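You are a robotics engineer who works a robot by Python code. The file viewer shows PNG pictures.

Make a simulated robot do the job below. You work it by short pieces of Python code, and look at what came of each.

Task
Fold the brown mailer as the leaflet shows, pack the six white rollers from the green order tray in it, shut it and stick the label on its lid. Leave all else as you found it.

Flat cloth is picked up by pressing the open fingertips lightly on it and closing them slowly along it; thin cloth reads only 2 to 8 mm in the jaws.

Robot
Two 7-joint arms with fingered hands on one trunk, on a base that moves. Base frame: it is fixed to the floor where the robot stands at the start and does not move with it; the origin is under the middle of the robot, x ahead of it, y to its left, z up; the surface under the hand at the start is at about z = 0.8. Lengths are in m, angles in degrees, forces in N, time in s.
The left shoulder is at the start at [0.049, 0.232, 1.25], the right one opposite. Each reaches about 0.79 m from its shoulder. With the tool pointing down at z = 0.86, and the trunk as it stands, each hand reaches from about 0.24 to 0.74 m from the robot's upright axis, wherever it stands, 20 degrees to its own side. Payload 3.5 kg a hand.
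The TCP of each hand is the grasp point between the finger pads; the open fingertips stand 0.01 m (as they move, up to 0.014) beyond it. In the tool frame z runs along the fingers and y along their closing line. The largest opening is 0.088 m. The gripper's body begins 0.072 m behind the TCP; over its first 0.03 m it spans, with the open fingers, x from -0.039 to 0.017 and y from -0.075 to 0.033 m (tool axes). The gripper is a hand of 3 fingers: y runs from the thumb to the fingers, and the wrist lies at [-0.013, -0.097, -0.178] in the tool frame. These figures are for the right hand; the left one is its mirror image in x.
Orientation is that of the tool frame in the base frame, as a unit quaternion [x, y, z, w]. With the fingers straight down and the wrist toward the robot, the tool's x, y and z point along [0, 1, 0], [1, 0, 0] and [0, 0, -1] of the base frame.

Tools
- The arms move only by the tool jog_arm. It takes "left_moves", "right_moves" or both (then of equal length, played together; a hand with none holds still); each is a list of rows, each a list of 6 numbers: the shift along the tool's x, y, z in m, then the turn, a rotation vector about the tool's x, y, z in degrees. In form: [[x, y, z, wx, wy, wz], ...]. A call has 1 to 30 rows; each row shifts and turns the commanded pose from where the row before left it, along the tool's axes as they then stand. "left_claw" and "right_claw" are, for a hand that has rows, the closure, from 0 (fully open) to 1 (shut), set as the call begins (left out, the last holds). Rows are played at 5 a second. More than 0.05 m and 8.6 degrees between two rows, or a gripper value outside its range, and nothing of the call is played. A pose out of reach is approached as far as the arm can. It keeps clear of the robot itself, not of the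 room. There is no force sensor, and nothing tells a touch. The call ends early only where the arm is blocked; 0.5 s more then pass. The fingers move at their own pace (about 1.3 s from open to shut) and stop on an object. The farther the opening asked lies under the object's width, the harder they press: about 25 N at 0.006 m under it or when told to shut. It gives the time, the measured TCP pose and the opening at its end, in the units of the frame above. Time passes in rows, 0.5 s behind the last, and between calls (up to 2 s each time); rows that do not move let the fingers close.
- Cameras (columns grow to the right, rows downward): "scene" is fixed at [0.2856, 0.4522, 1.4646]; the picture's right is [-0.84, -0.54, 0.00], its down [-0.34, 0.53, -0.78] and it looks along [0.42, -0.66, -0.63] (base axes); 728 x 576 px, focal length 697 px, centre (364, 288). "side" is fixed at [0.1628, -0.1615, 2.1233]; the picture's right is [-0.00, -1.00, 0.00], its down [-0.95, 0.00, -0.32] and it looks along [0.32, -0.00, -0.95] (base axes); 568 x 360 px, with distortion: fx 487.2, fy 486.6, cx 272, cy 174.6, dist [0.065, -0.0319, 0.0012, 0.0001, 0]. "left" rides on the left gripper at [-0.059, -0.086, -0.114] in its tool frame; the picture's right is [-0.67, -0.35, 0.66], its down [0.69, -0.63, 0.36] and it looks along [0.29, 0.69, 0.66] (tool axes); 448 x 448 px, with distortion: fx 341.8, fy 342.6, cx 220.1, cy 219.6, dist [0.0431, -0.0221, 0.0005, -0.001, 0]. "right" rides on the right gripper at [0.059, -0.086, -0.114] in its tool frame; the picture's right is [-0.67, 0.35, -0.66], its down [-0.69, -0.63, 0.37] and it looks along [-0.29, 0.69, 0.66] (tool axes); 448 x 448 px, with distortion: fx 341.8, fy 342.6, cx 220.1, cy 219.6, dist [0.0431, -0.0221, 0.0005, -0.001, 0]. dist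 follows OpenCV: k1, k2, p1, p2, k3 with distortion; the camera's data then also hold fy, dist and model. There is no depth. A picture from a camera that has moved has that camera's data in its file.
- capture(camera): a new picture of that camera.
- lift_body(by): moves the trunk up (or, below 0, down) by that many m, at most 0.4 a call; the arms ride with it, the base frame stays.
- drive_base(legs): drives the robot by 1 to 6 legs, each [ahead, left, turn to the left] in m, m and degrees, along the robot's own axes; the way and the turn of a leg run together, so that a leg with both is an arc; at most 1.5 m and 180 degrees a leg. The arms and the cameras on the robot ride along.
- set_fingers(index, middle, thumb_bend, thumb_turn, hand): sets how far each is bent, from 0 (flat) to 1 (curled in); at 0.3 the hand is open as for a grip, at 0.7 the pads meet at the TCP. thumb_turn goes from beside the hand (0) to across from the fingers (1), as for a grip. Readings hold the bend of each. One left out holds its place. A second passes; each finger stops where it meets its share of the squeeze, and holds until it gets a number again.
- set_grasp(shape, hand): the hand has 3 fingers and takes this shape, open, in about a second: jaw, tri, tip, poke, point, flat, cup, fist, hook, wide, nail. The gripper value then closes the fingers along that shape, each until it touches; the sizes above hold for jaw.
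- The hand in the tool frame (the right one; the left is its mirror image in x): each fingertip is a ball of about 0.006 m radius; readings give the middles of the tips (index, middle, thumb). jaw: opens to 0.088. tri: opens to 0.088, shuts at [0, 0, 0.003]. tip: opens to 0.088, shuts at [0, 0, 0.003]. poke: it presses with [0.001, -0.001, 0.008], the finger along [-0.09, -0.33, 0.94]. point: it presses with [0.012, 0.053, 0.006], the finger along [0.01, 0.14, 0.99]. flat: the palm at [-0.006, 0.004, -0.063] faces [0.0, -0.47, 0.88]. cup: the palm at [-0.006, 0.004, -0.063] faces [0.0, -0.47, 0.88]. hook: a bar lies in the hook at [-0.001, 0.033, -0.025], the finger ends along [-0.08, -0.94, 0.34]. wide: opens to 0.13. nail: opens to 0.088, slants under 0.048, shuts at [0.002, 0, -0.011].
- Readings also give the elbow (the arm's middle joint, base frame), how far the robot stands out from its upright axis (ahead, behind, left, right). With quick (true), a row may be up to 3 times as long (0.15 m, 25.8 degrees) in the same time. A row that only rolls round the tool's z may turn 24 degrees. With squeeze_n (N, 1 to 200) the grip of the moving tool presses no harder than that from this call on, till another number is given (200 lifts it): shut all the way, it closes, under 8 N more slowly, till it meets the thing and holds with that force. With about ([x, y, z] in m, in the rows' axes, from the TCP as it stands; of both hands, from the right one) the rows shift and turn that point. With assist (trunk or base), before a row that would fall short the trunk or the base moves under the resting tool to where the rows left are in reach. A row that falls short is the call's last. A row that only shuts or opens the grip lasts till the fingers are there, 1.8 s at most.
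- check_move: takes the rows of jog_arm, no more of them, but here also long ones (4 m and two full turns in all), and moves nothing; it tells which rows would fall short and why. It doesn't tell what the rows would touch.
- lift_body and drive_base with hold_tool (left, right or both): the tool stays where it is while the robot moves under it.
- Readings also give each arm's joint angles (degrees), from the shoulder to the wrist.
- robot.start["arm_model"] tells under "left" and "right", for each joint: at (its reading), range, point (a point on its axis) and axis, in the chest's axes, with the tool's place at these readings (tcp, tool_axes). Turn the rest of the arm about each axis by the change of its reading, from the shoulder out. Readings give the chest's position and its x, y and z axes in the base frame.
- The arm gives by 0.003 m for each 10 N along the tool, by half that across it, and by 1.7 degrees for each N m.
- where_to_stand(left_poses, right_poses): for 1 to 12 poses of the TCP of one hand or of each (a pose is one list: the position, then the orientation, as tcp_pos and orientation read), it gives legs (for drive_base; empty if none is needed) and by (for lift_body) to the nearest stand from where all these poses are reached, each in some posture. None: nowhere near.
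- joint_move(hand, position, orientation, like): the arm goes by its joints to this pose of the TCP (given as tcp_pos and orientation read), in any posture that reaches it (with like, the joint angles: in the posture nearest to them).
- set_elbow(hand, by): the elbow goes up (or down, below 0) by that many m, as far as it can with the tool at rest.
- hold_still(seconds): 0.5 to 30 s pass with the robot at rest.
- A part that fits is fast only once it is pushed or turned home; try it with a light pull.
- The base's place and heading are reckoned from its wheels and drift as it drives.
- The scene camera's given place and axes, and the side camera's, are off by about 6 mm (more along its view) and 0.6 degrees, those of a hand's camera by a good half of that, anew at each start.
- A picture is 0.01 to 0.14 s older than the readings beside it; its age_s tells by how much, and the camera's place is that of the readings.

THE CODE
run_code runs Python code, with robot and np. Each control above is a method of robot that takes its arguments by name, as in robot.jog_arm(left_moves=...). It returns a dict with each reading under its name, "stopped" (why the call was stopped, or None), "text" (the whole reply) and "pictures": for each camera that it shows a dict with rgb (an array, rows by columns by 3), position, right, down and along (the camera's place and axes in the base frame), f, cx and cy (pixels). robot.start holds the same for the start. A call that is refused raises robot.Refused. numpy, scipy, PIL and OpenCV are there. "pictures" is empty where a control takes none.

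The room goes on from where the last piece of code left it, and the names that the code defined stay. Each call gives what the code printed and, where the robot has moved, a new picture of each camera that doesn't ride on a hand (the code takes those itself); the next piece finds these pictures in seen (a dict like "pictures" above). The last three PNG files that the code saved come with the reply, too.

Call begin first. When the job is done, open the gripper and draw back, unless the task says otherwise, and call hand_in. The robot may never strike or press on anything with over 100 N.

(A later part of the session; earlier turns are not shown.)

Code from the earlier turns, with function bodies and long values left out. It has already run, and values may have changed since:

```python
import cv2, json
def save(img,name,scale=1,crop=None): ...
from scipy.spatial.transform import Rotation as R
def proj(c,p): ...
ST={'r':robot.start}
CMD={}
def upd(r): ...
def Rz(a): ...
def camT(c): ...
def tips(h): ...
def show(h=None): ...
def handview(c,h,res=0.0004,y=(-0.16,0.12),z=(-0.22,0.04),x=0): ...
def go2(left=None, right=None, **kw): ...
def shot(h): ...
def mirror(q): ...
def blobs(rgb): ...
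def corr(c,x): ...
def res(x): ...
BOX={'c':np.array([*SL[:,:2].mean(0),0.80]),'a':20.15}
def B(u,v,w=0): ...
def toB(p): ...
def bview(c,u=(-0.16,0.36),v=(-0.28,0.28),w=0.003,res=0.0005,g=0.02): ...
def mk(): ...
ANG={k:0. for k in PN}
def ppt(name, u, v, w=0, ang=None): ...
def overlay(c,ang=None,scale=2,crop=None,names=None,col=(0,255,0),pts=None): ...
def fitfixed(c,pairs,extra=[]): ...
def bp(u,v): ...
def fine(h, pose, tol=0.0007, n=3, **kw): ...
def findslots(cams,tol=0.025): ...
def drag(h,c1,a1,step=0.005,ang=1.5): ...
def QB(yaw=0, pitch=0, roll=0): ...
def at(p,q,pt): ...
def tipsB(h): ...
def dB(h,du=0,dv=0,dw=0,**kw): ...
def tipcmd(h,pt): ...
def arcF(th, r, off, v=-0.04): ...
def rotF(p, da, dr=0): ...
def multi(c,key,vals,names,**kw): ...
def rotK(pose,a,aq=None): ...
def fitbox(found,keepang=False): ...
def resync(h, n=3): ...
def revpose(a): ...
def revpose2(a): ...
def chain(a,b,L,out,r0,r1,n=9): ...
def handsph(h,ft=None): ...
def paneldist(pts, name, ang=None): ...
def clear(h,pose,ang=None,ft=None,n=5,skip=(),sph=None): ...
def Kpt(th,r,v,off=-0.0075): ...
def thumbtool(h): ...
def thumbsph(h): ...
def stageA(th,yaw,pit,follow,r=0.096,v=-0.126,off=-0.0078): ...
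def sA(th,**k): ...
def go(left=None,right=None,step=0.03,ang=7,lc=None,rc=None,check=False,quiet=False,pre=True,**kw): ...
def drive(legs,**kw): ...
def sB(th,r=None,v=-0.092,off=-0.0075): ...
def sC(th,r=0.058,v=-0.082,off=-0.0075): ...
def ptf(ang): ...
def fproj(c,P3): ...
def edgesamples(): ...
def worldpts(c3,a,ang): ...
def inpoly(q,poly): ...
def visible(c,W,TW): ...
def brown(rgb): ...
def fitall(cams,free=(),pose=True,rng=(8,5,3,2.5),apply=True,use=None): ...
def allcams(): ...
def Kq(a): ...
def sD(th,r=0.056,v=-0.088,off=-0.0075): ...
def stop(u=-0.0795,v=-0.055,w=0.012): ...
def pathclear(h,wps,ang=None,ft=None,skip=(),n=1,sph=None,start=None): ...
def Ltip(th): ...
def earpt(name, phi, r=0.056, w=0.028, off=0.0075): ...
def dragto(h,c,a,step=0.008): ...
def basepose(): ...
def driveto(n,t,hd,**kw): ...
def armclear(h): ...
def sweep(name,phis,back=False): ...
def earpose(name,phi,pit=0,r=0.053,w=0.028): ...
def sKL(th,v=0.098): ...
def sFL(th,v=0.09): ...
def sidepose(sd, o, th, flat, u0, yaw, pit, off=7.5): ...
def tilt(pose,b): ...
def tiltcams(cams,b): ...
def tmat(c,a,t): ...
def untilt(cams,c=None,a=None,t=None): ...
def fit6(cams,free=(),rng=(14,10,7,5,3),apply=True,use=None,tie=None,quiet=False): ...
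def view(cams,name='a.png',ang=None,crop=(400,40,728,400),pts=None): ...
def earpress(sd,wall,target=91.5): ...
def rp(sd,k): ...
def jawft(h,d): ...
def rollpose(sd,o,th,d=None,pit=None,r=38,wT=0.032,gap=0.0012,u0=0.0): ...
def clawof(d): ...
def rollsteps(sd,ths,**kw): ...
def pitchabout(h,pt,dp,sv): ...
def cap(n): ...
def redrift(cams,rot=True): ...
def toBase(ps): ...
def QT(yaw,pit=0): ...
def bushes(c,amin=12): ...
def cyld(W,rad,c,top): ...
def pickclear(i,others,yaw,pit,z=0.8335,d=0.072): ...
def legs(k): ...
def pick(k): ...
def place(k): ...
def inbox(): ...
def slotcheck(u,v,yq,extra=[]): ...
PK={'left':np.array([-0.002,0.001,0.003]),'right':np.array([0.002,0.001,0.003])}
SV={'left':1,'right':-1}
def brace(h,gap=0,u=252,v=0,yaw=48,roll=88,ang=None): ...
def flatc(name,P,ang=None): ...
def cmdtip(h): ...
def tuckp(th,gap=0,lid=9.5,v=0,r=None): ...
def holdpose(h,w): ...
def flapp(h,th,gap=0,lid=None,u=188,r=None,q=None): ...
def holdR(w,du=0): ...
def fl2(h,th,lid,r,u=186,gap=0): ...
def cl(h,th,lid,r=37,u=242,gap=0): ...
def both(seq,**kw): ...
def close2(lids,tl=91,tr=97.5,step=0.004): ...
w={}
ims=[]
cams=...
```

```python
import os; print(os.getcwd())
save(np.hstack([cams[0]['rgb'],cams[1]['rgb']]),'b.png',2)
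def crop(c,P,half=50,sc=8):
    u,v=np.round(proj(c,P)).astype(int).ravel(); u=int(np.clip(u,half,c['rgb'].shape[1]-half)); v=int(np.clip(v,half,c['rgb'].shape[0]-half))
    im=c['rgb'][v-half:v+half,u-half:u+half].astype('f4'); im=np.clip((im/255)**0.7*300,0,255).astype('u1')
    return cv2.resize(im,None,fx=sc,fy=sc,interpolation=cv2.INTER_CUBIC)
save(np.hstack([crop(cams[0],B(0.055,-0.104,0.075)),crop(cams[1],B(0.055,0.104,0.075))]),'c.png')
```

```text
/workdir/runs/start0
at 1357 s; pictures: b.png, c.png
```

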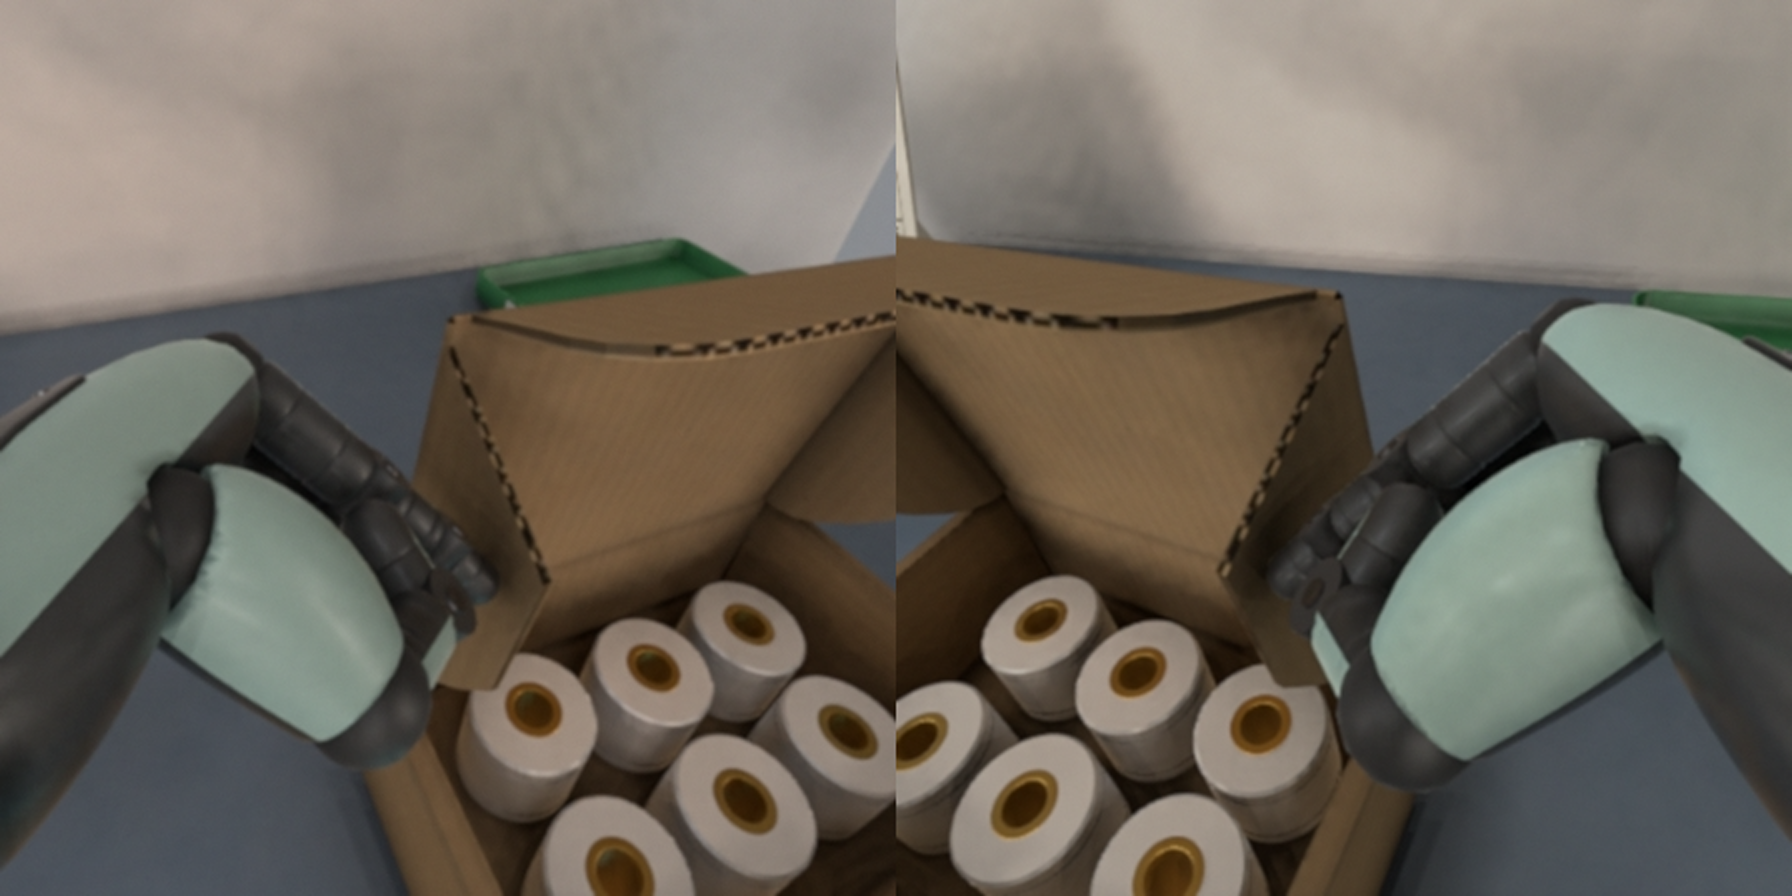

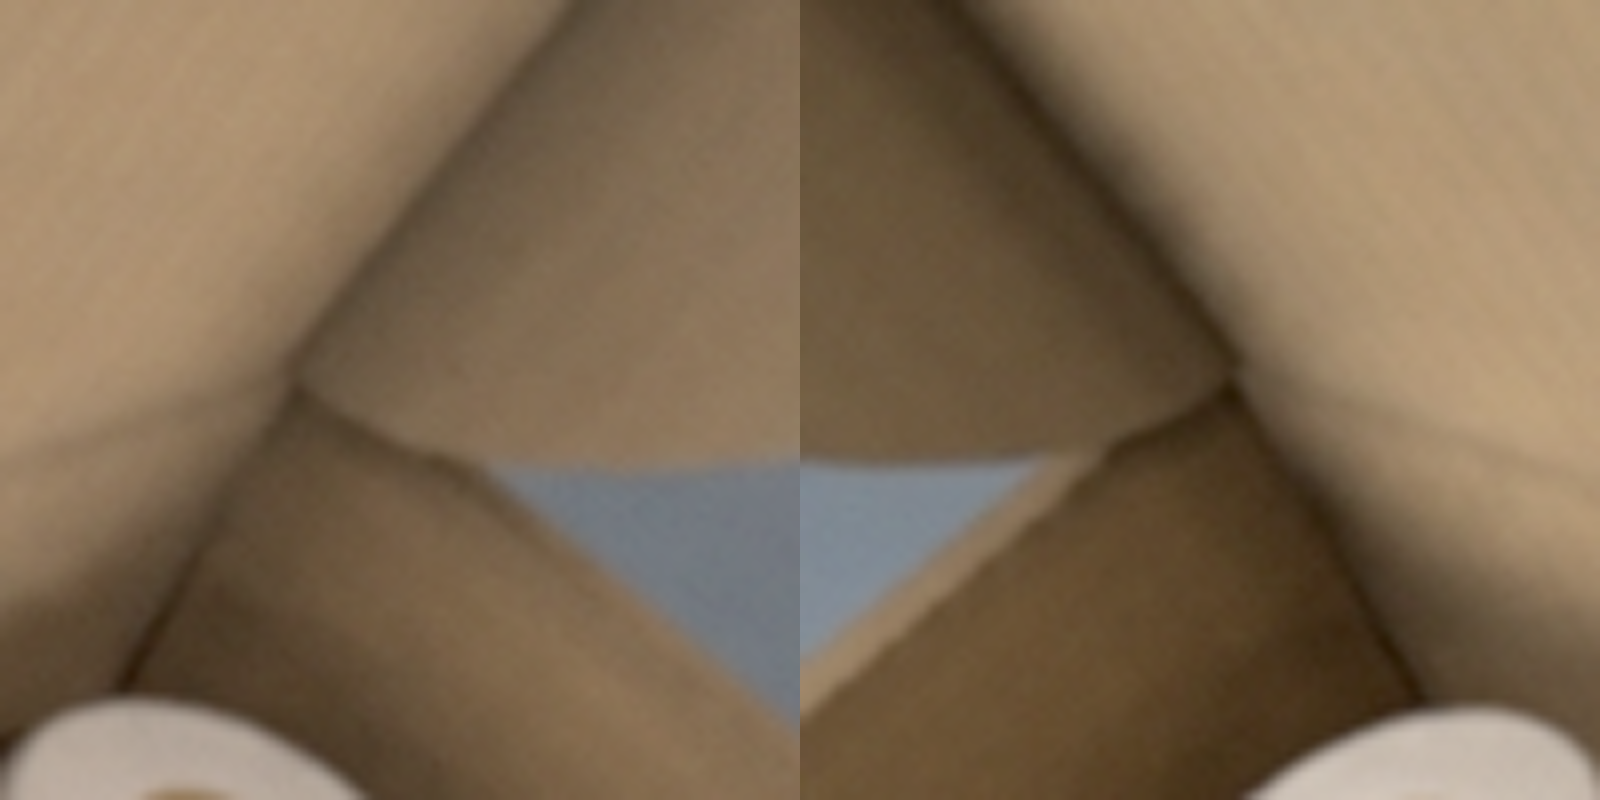

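```python
w={}
for h in ('left','right'):
    p,q=CMD[h]; s=SV[h]; w[h]=[(p+Rz(BOX['a']).apply([0.006,s*0.02,0.002]),q),(p+Rz(BOX['a']).apply([0.01,s*0.075,0.005]),q)]
go(**w,step=0.006,quiet=True)
upd(robot.set_grasp(shape='jaw',hand='left')); upd(robot.set_grasp(shape='jaw',hand='right'))
DJ=0.055
go(left=[CMD['left']]*4,right=[CMD['right']]*4,lc=clawof(DJ),rc=clawof(DJ)); print(ST['r']['left_fingertips'],ST['r']['right_fingertips'])
ANG.update(dL=68,dR=68,lid=2); cams=allcams(); fitall(cams,free=['lid','dR','dL','tuck','K'],rng=(8,6,4,2.5))
def cj(h,lid,th=92,out=0,back=0,beta=32,u=238,r=41):
    s=SV[h]; nm='dL' if h=='left' else 'dR'; a={nm:th,'lid':lid}
    Pt=ppt(nm,u,s*(102.5+r),-7.7,a); o=ppt('lid',0,0,0,a); e1=ppt('lid',1000,0,0,a)-o; e3=ppt('lid',0,0,1000,a)-o; e2=np.array([0,1.,0])
    dn=(Pt-o)@e3+0.0085; dv=np.sqrt(DJ**2-dn**2); Pf=Pt-dn*e3-s*dv*e2
    y=(Pf-Pt)/DJ; z0=-s*e2-y*((-s*e2)@y); z0/=np.linalg.norm(z0); z=np.cos(np.radians(beta))*z0-np.sin(np.radians(beta))*e1
    q=Rz(BOX['a'])*R.from_matrix(np.stack([np.cross(y,z),y,z],1))
    return at(B(*(Pt+s*e2*out/1000-e3*back/1000)),q,[0,-DJ/2,0.002])
for l in (0,30,58):
    print(l,clear('left',cj('left',l),ang={'lid':l,'dL':92},n=4))
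l0=ANG['lid']
for h in ('left','right'): print(pathclear(h,[cj(h,l0,out=70,back=5),cj(h,l0,out=25,back=5)],n=2))
seq=[dict(lid=l0,out=70,back=5),dict(lid=l0,out=25,back=5),dict(lid=l0),dict(lid=20),dict(lid=40),dict(lid=58)]
go(left=[cj('left',**k) for k in seq],right=[cj('right',**k) for k in seq],check=True)
```

```text
left p [0.6483 0.0061 0.9674] err [ 1.6 -0.8 -0.5] rerr [-0.  -0.2 -0.1] w 0.0418 b [0.51, 0.51, 0.51, 1.0] J [ 78  76 -94  96  -9  22 144] elb [0.35 0.29 1.2 ]
right p [ 0.6162 -0.3646  0.9686] err [0.4 0.7 0.8] rerr [-0.   0.   0.2] w 0.0417 b [0.51, 0.51, 0.51, 1.0] J [ 30  62 -28 111  88 -42  63] elb [ 0.29 -0.68  1.05]
[[-0.0053, 0.0274, 0.0042], [0.0084, 0.0271, 0.0025], [0.0004, -0.0266, 0.0026]] [[0.0051, 0.0272, 0.0034], [-0.0087, 0.027, 0.0039], [-0.0006, -0.0277, 0.0025]]
fit [ 609.4 -179.1   -4.8] {'lid': (3.5, 0.2), 'dR': (72.5, 0.4), 'dL': (70.0, 0.4), 'tuck': (62.1, 0.3), 'K': (89.8, 0.2)} n [322, 288, 249, 616] med 0.42
0 [(-1.1, 'lid', 'index'), (-0.7, 'dL', 'thumb'), (23.5, 'tuck', 'index'), (85.6, 'K', 'middle')]
30 [(-1.1, 'lid', 'index'), (-0.7, 'dL', 'thumb'), (23.5, 'tuck', 'index'), (56.3, 'sL', 'thumb')]
58 [(-1.1, 'lid', 'index'), (-0.7, 'dL', 'thumb'), (-0.6, 'disp', 'wrist'), (8.9, 'sL', 'thumb')]
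[[(42.1, 'dL', 'index'), (42.4, 'lid', 'index')], [(4.5, 'dL', 'index'), (4.5, 'lid', 'index')]]
[[(43.1, 'dR', 'index'), (43.2, 'lid', 'index')], [(4.9, 'dR', 'index'), (4.9, 'lid', 'index')]]
15 rows: every row is in reach
at 1364 s; pictures: scene, side
```

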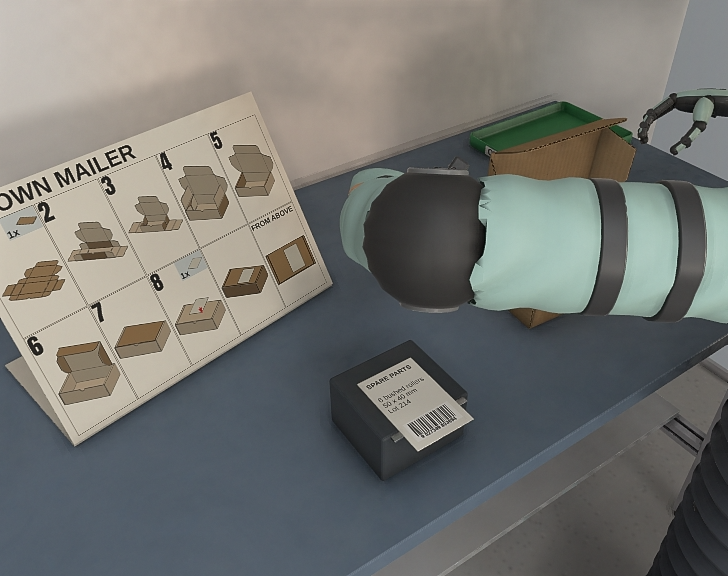

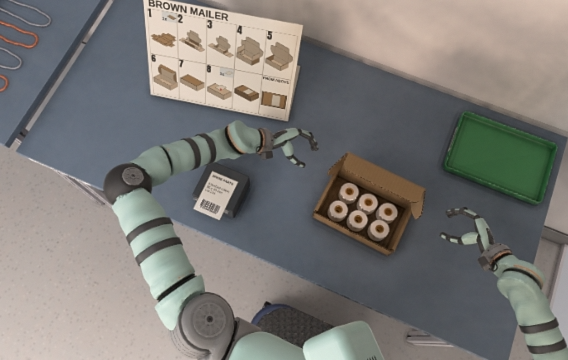

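```python
def cjb(lids,**k): return dict(left=[cj('left',l,beta=38,**k) for l in lids],right=[cj('right',l,beta=38,**k) for l in lids])
for l in (0,30,45,58): print(l,clear('left',cj('left',l,beta=38),ang={'lid':l,'dL':92},n=4)[2:])
go(**cjb([l0],out=60,back=5),step=0.02,quiet=True); resync('left'); resync('right')
go(**cjb([l0],out=22,back=5),step=0.008,quiet=True); go(**cjb([l0],out=6,back=3),step=0.003,quiet=True); go(**cjb([l0]),step=0.003); print(armclear('left'))
ANG.update(dL=92,dR=92); cams=allcams(); fitall(cams,free=['lid','dR','dL'],rng=(8,6,4,2.5)); view(cams)
def rep():
    for h,nm in (('left','dL'),('right','dR')): t=tips(h); print(h,'thumb',flatc(nm,t[2]),'idx',flatc('lid',t[0]),'mid',flatc('lid',t[1]))
rep()
```

```text
0 [(21.2, 'tuck', 'index'), (85.9, 'iL', 'middle')]
30 [(21.2, 'tuck', 'index'), (56.3, 'sL', 'thumb')]
45 [(21.2, 'tuck', 'index'), (32.2, 'iL', 'thumb')]
58 [(7.2, 'disp', 'wrist'), (8.9, 'sL', 'thumb')]
left p [ 0.6682 -0.0859  0.9685] err [ 0.4 -0.6  0.3] rerr [0.3 0.1 0.1] w 0.0426 b [0.51, 0.51, 0.53, 1.0] J [ 83  59 -95  79 -18  40 137] elb [0.42 0.22 1.19]
right p [ 0.6503 -0.2827  0.9671] err [-1.  -1.3 -1.1] rerr [0.  0.  0.1] w 0.0414 b [0.51, 0.51, 0.51, 1.0] J [ 46  47 -35  92 108 -53  37] elb [ 0.36 -0.61  1.03]
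{'disp': 139, 'table': 217, 'leaflet': 77, 'tray': 459}
fit [ 608.3 -178.9   -4.8] {'lid': (3.8, 0.1), 'dR': (88.2, 0.4), 'dL': (93.2, 0.4)} n [385, 359, 310, 625] med 0.44
left thumb [237.9 141.8  -7.5] idx [240.9  80.1  -8.6] mid [231.1  89.1 -12.4]
right thumb [ 236.4 -143.4   -6.5] idx [241.1 -83.3  -7.4] mid [228.8 -90.5 -10.4]
at 1372 s; pictures: scene, side, a.png
```

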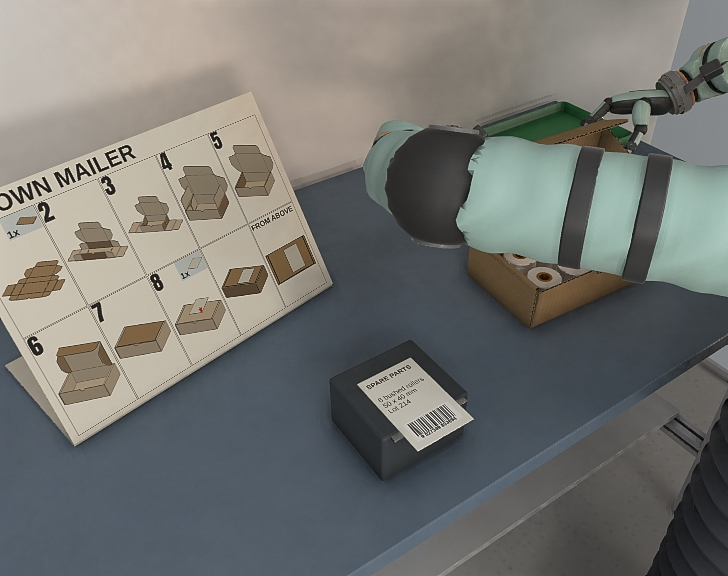

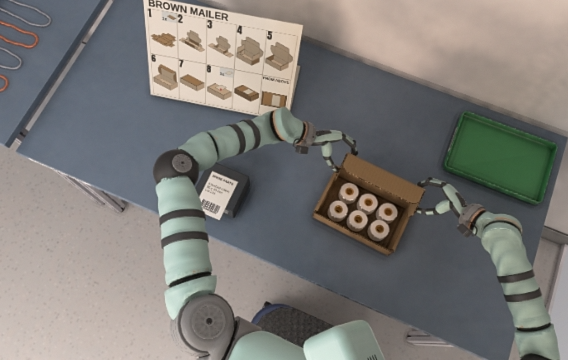

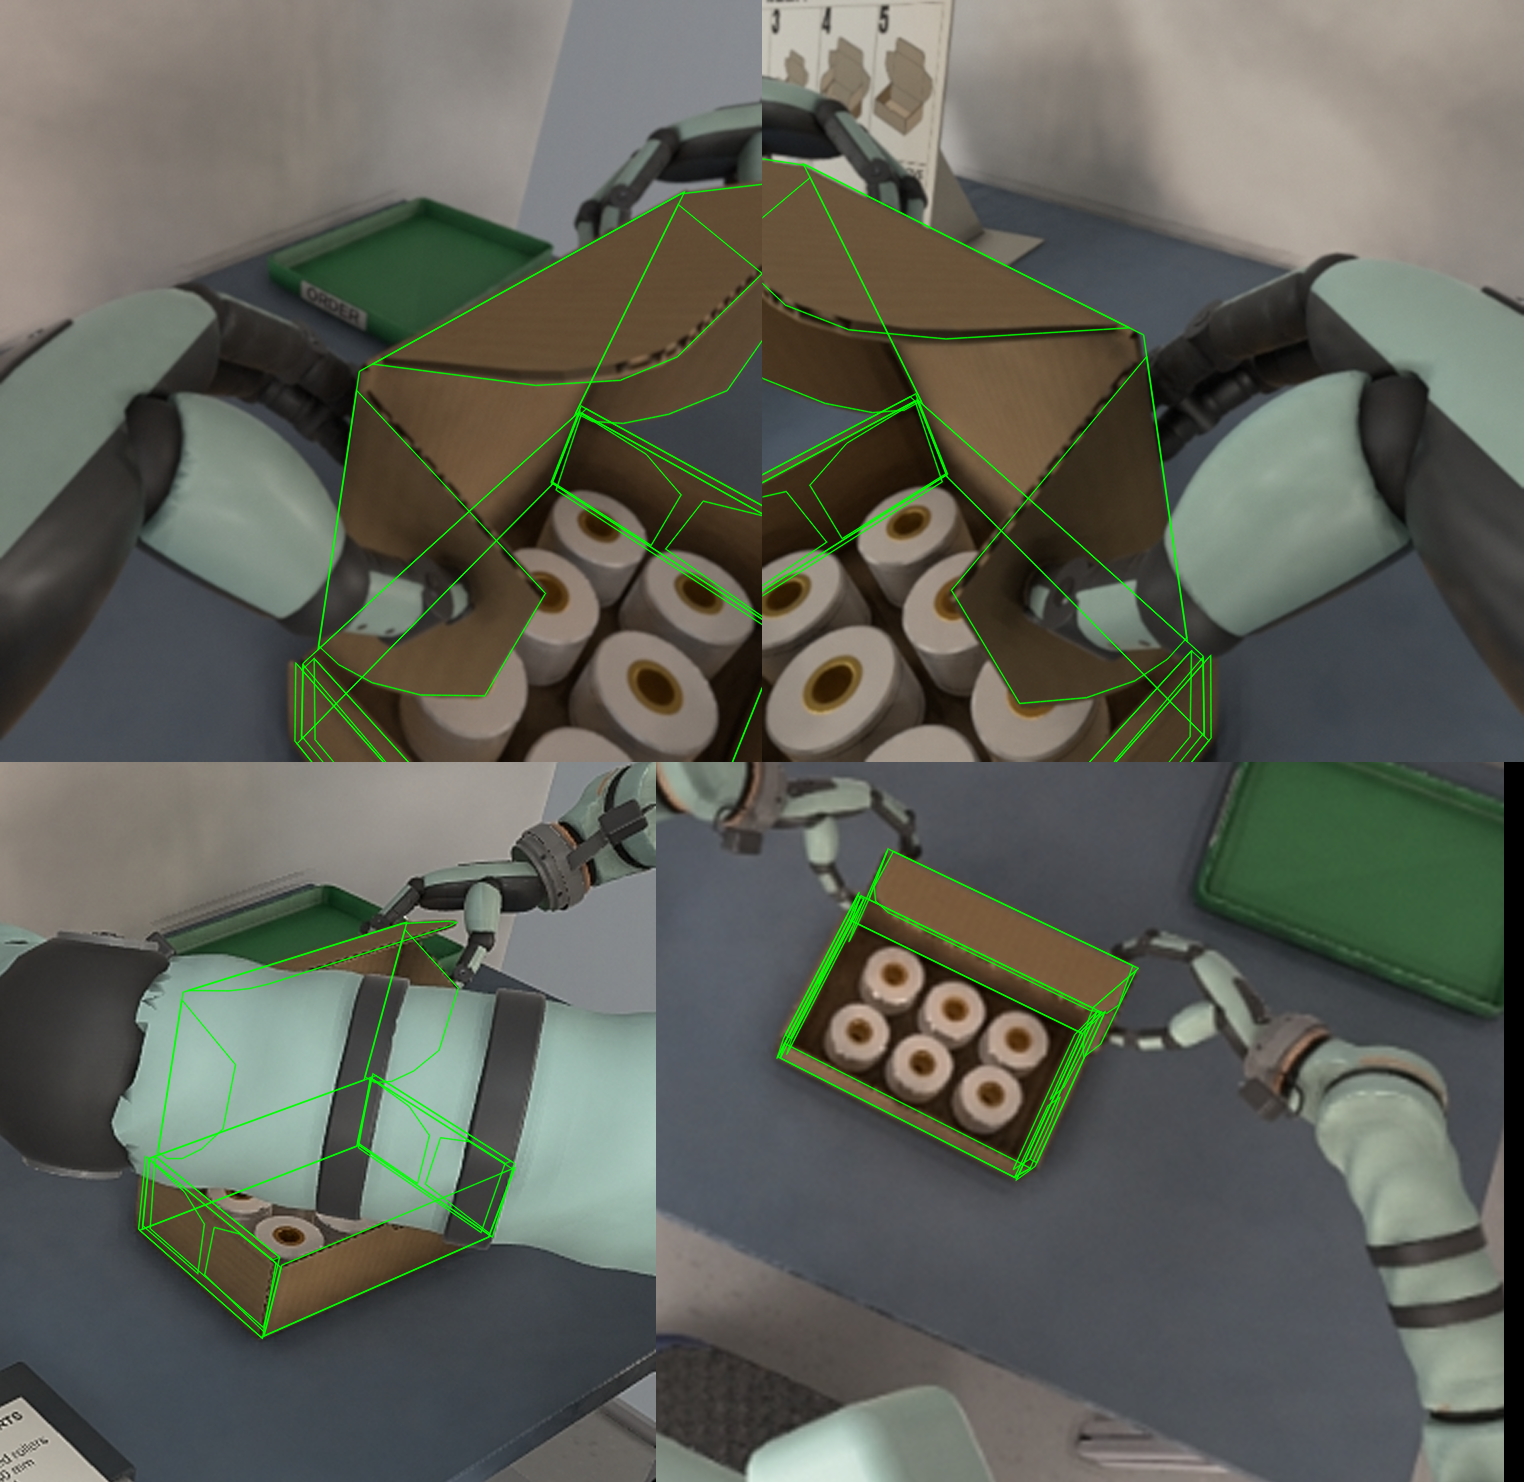

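```python
def cjb(lids,ol=0,orr=-2.5): return dict(left=[cj('left',l,beta=38,out=ol) for l in lids],right=[cj('right',l,beta=38,out=orr) for l in lids])
go(**cjb([l0]),step=0.002,quiet=True)
B1=(BOX['c'].copy(),BOX['a'])
go(**cjb([7,10,13,16]),step=0.003,ang=3)
ANG.update(dL=93,dR=92,lid=14); cams=allcams(); fitall(cams,free=['lid','dR','dL'],rng=(10,8,6,4,2.5)); view(cams); rep()
```

```text
left p [ 0.6439 -0.0828  0.9627] err [-1.5  0.5  1.6] rerr [ 0.1  0.2 -0.1] w 0.0429 b [0.5, 0.51, 0.52, 1.0] J [ 74  64 -86  91 -15  28 127] elb [0.4  0.25 1.17]
right p [ 0.6287 -0.2786  0.961 ] err [-0.5 -1.6 -0.1] rerr [ 0.  -0.1  0.2] w 0.0422 b [0.5, 0.51, 0.5, 1.0] J [ 38  48 -33 102  95 -44  32] elb [ 0.33 -0.62  1.02]
fit [ 609.  -179.9   -4.8] {'lid': (15.7, 0.0), 'dR': (91.4, 0.5), 'dL': (93.6, 0.4)} n [372, 368, 228, 477] med 0.49
left thumb [239.3 146.5  -9.4] idx [243.6  83.1  -4.8] mid [233.1  91.   -7.9]
right thumb [ 238.5 -145.7   -5.3] idx [240.9 -80.   -4.6] mid [230.2 -87.1  -8.1]
at 1375 s; pictures: scene, side, a.png
```

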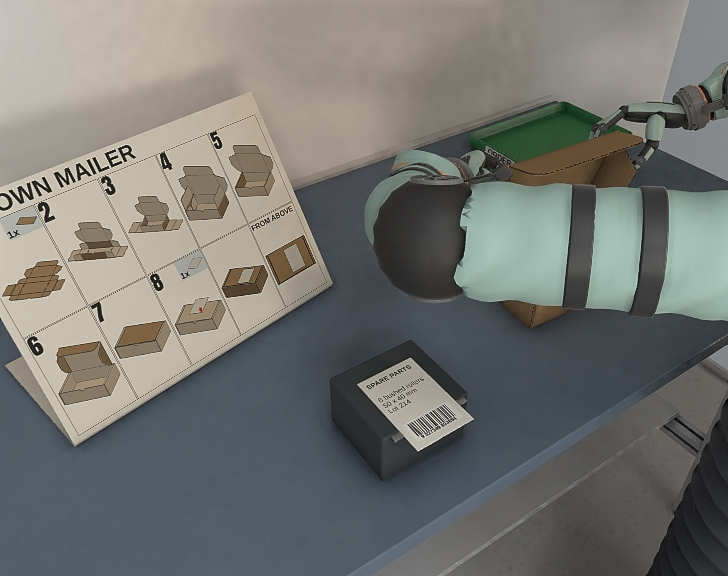

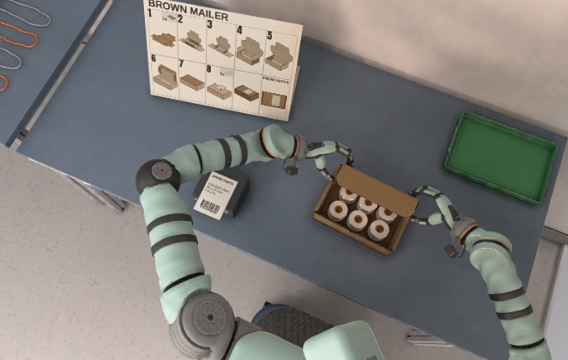

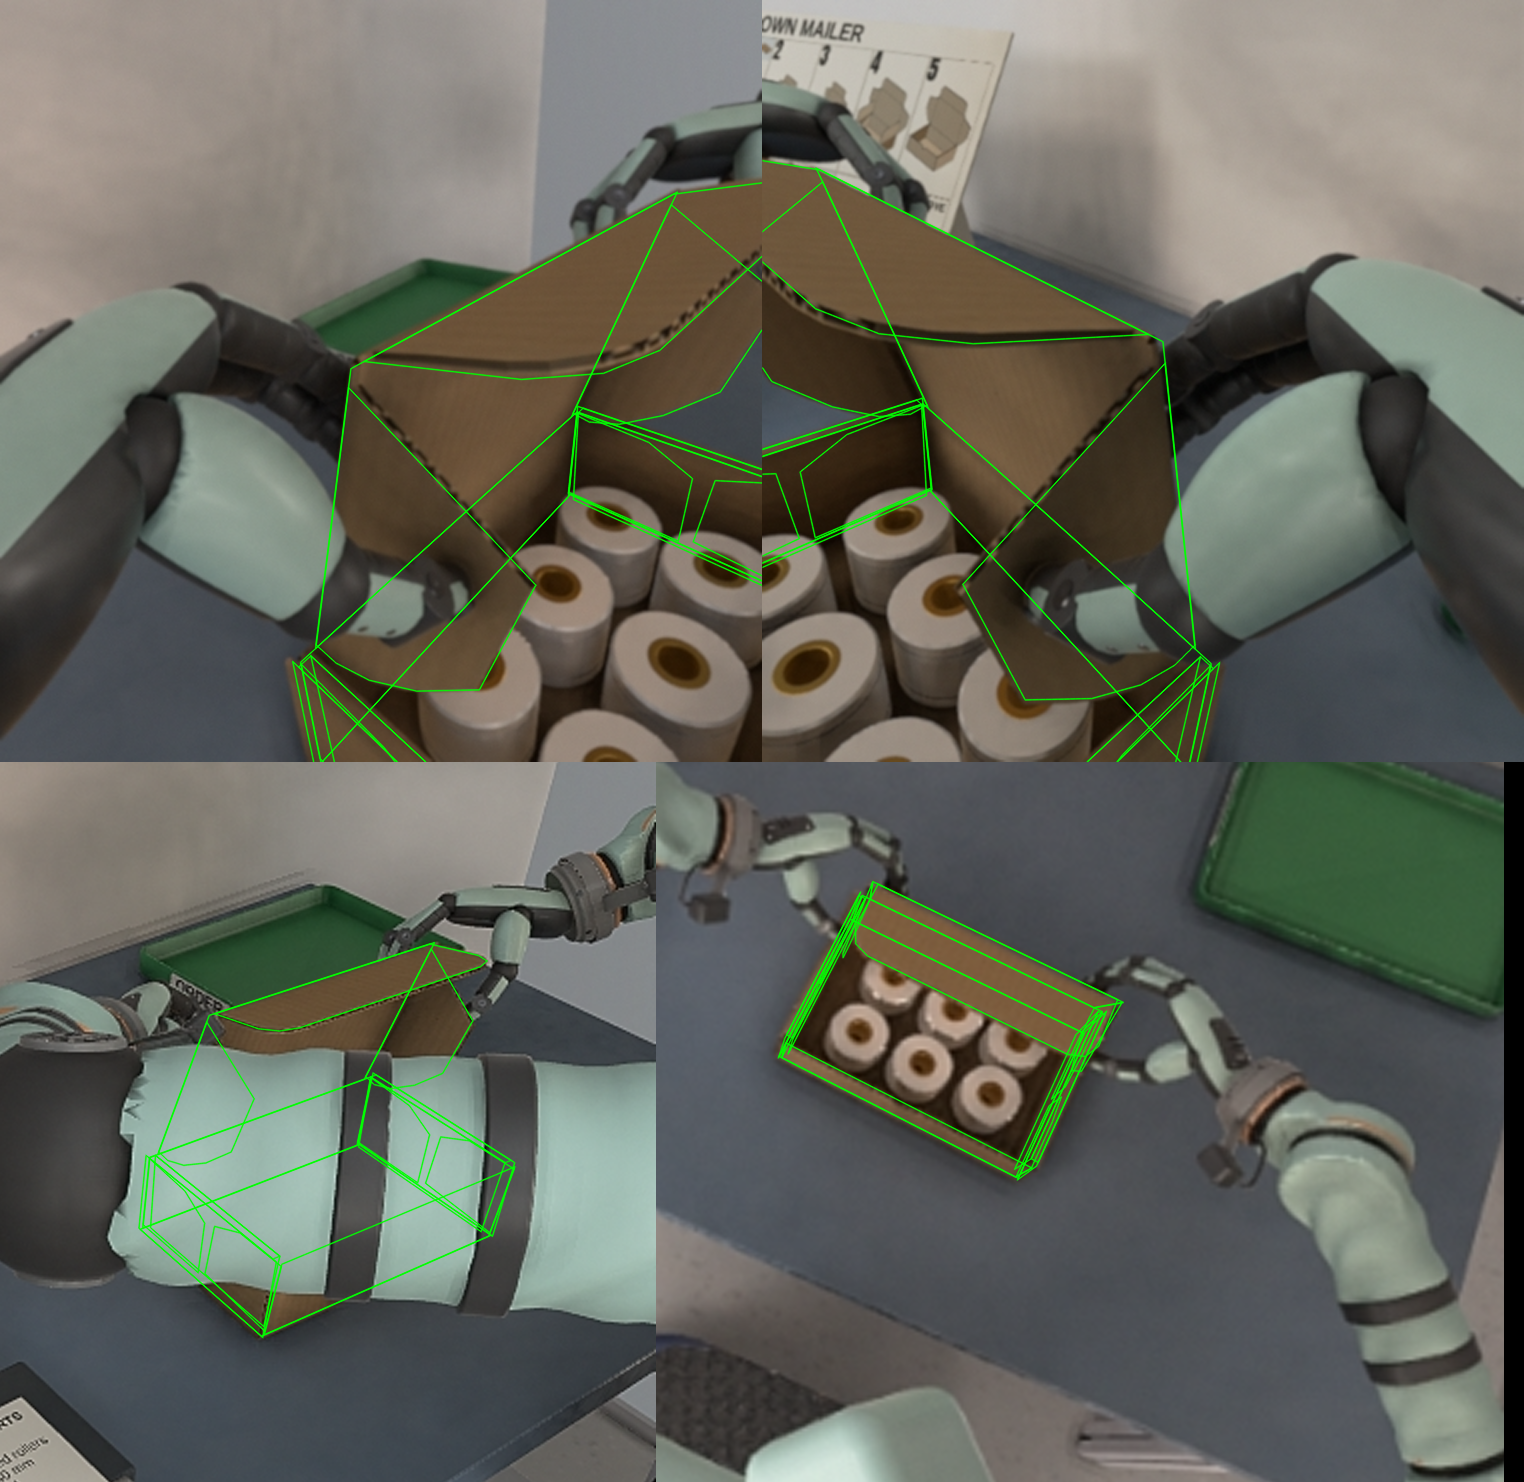

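```python
BOX['c']=(B1[0]+BOX['c'])/2
go(**cjb([19,22,25,28,31,34]),step=0.003,ang=3,quiet=True); print(armclear('left'))
ANG.update(lid=33); cams=allcams(); fitall(cams,free=['lid','dR','dL'],rng=(10,8,6,4,2.5),apply=False); view(cams,'b.png'); rep()
go(**cjb([38,42,46,50]),step=0.003,ang=3); print(armclear('left'))
ANG.update(lid=49); cams=allcams(); fitall(cams,free=['lid','dR','dL','tuck','K'],rng=(10,8,6,4,2.5)); view(cams); rep()
```

```text
{'disp': 76, 'table': 163, 'leaflet': 171, 'tray': 486}
fit [ 608.  -178.7   -4.6] {'lid': (33.2, 0.0), 'dR': (92.4, 0.6), 'dL': (92.2, 0.4)} n [324, 297, 402, 511] med 0.49
left thumb [237.3 146.1  -8.7] idx [242.   82.1  -4.6] mid [231.8  90.4  -8.4]
right thumb [ 237.1 -145.2   -4.6] idx [240.5 -80.   -5.4] mid [229.3 -86.8  -8.8]
left p [ 0.6009 -0.0797  0.9221] err [-0.2  0.3  0.8] rerr [-0.1 -0.  -0.1] w 0.042 b [0.51, 0.51, 0.51, 1.0] J [ 34  59 -49 102 -19  20  85] elb [0.3  0.28 1.04]
right p [ 0.5853 -0.2753  0.9216] err [ 0.3 -1.5  0.3] rerr [ 0.1 -0.1 -0.1] w 0.0416 b [0.5, 0.51, 0.5, 1.0] J [ 20  44 -32 111  84 -16 -14] elb [ 0.25 -0.62  0.96]
{'disp': 31, 'table': 117, 'leaflet': 205, 'tray': 494}
fit [ 608.5 -178.6   -4.7] {'lid': (48.1, 0.2), 'dR': (92.1, 0.7), 'dL': (93.1, 0.5), 'tuck': (60.9, 0.4), 'K': (90.7, 0.2)} n [340, 311, 554, 553] med 0.45
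left thumb [236.1 144.8  -7.1] idx [241.2  80.9  -6. ] mid [230.9  89.2  -9.8]
right thumb [ 236.7 -144.5   -7.3] idx [240.3 -82.1  -5.9] mid [229.1 -88.9  -9.4]
at 1381 s; pictures: scene, side, b.png, a.png
```

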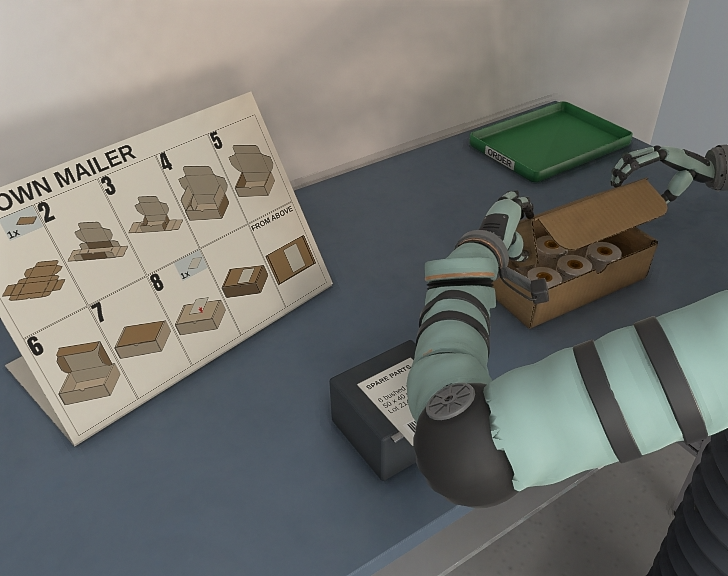

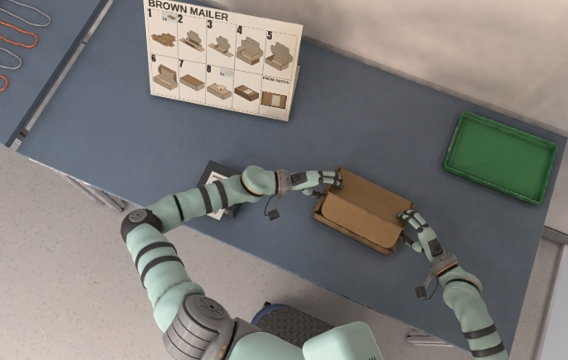

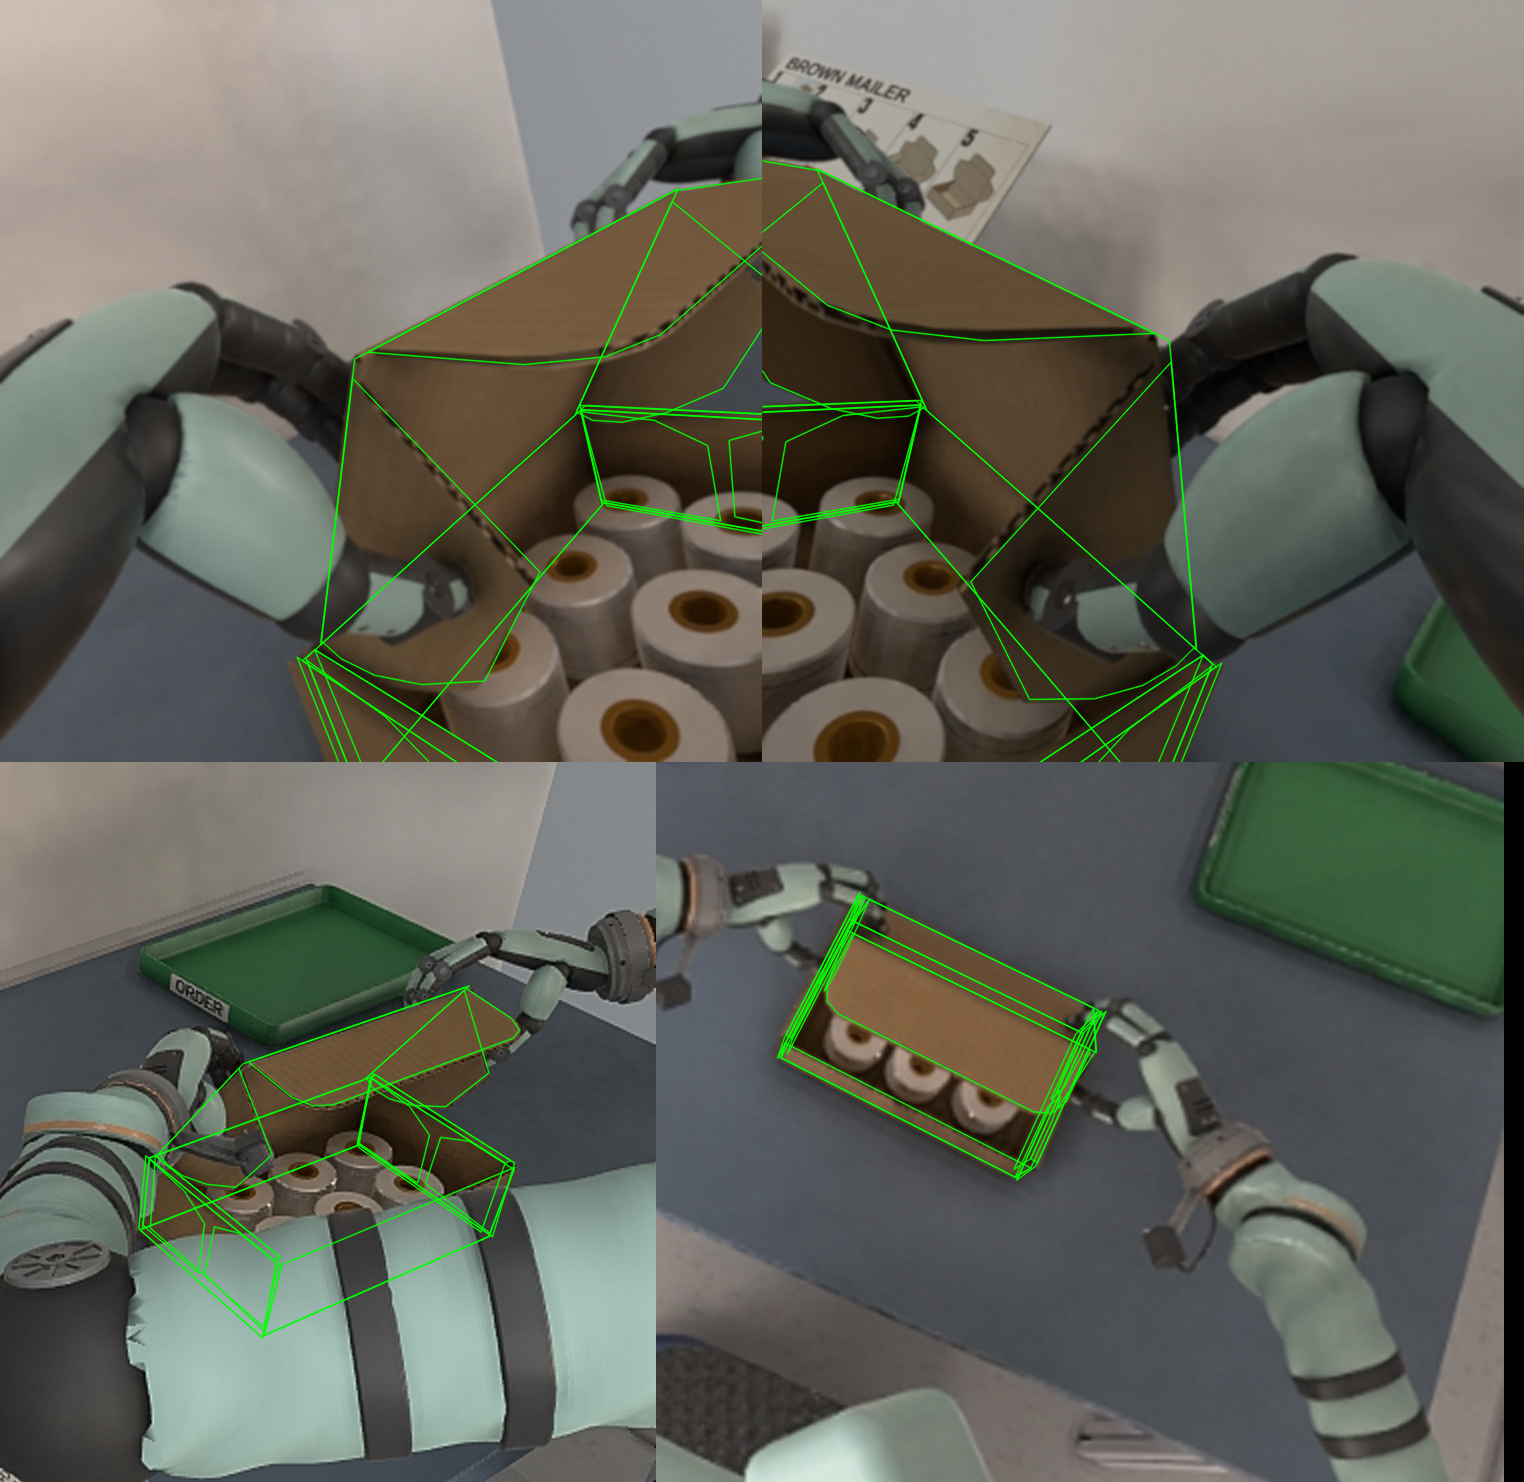

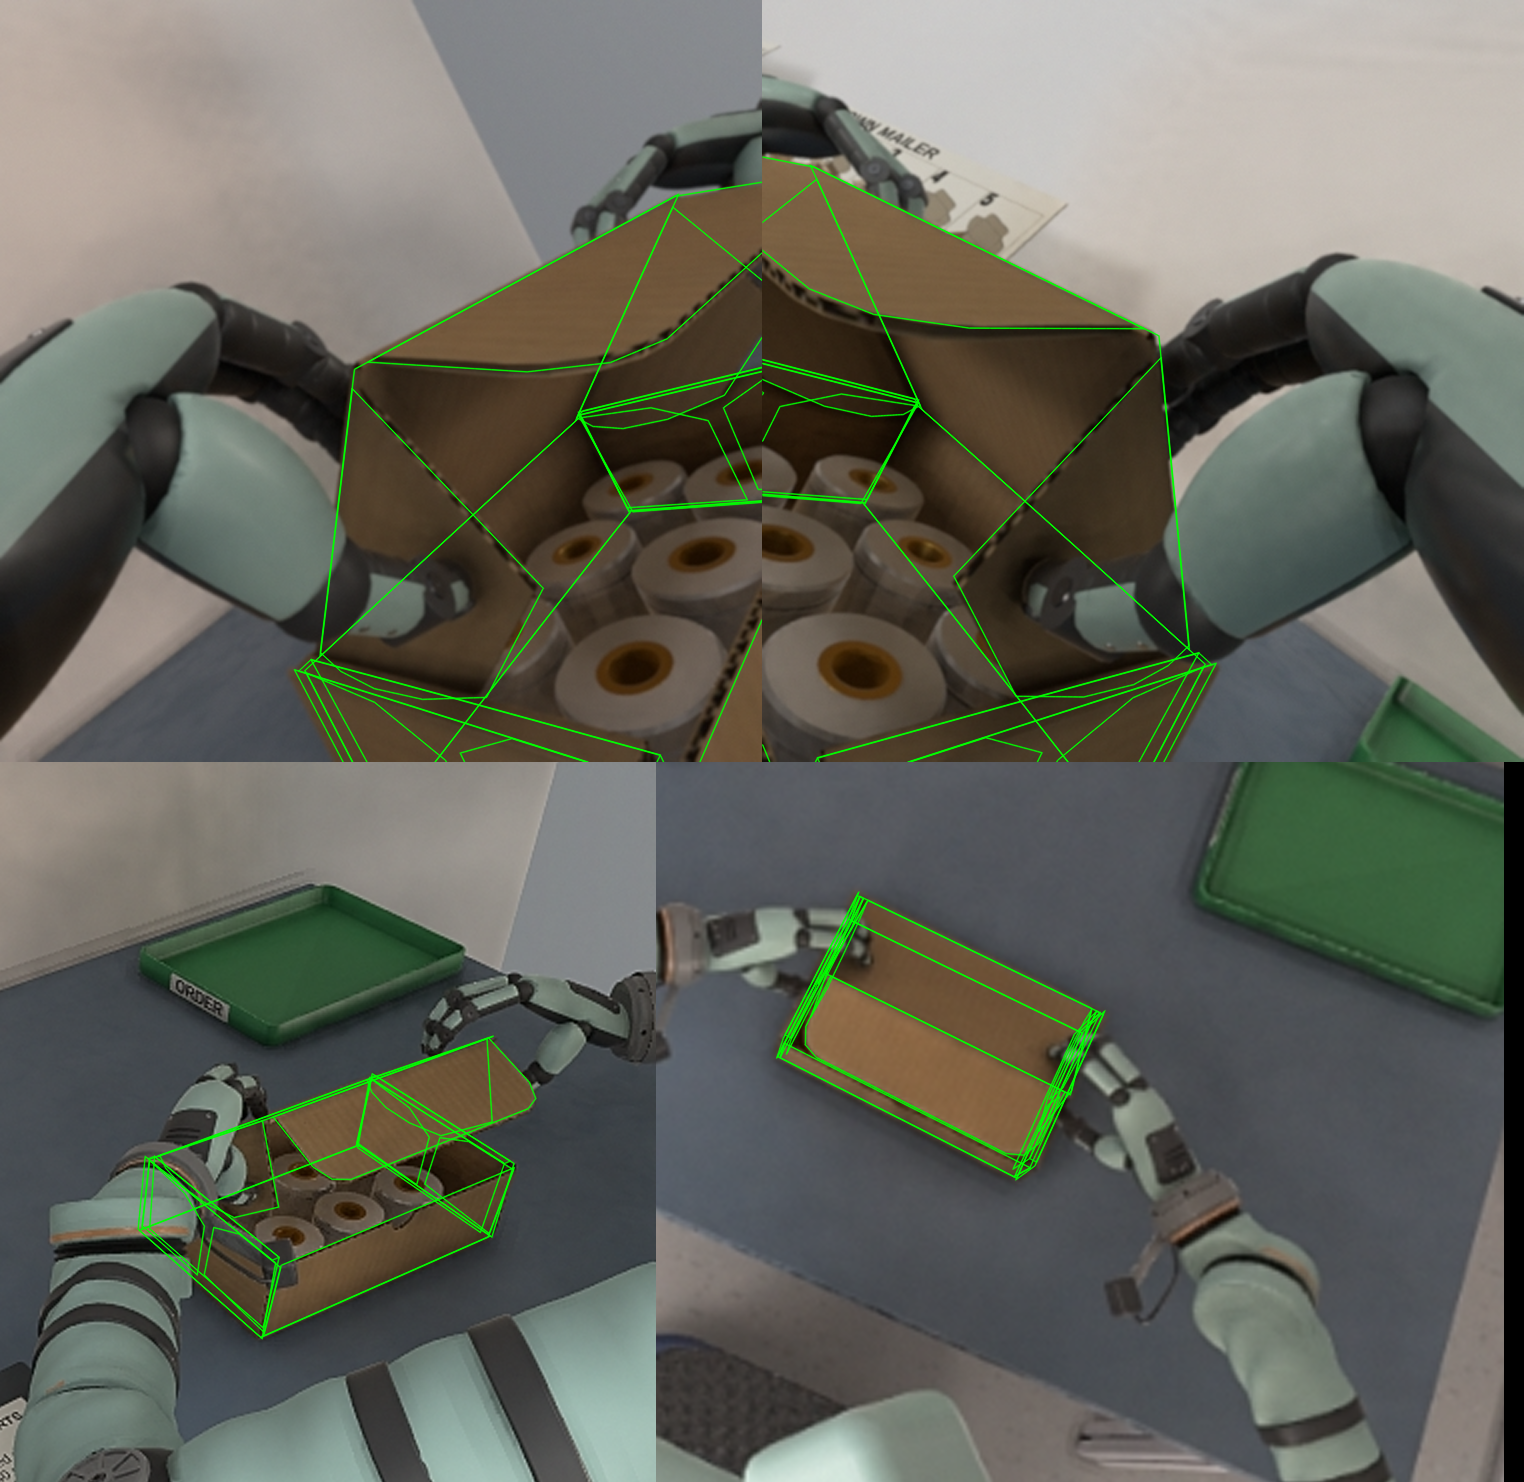

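```python
a=cj('left',50,beta=38,out=6,back=3); b=cj('left',50,beta=38,out=40,back=8); c_=(b[0]+[0,0.0,0.06],b[1])
lw=[a,b,c_,(B(0.0,0.13,0.21),QB(-50,0,-20))]
print(pathclear('left',lw,n=2))
go(left=lw[:2],step=0.006,quiet=True); go(left=lw[2:],step=0.02); print(armclear('left'))
upd(robot.set_grasp(shape='poke',hand='left'))
cams=allcams(); fitall(cams,free=['lid','dR','dL','tuck','K'],rng=(8,6,4,2.5)); view(cams)
def lidp(lid,gap=0,u=250,v=45): return at(B(*ppt('lid',u,v,-7.5-gap,{'lid':lid})),QB(-55,0,-8),PK['left'])
for l in (49,60,75,90): print(l,clear('left',lidp(l),ang={'lid':l},n=3))
go(left=[lidp(49,25),lidp(49,0),lidp(70),lidp(92)],check=True)
```

```text
[[(-1.9, 'lid', 'index'), (0.5, 'dL', 'thumb')], [(-0.5, 'lid', 'index'), (3.3, 'dL', 'index')], [(20.1, 'dL', 'index'), (20.1, 'lid', 'index')], [(41.0, 'lid', 'thumb'), (41.6, 'dL', 'thumb')]]
left p [ 0.6174 -0.0495  1.0124] err [-1.7 -0.4  2.4] rerr [0.2 0.4 0.2] w 0.042 b [0.51, 0.51, 0.51, 1.0] J [ 103   67 -106   94  -46   46  138] elb [0.4  0.23 1.28]
{'disp': 242, 'table': 325, 'leaflet': 141, 'tray': 507}
fit [ 608.1 -177.7   -4.8] {'lid': (50.2, 0.2), 'dR': (89.8, 0.8), 'dL': (92.8, 0.4), 'tuck': (60.5, 0.3), 'K': (89.4, 0.1)} n [379, 300, 538, 583] med 0.38
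49 [(1.0, 'lid', 'index'), (13.6, 'tuck', 'thumb'), (43.1, 'dL', 'thumb')]
60 [(0.5, 'lid', 'index'), (19.2, 'tuck', 'thumb'), (45.8, 'dL', 'thumb')]
75 [(-0.1, 'lid', 'index'), (23.7, 'tuck', 'index'), (49.5, 'F', 'index')]
90 [(-0.7, 'lid', 'index'), (23.5, 'tuck', 'index'), (31.5, 'F', 'index')]
9 rows: every row is in reach
at 1387 s; pictures: scene, side, a.png
```

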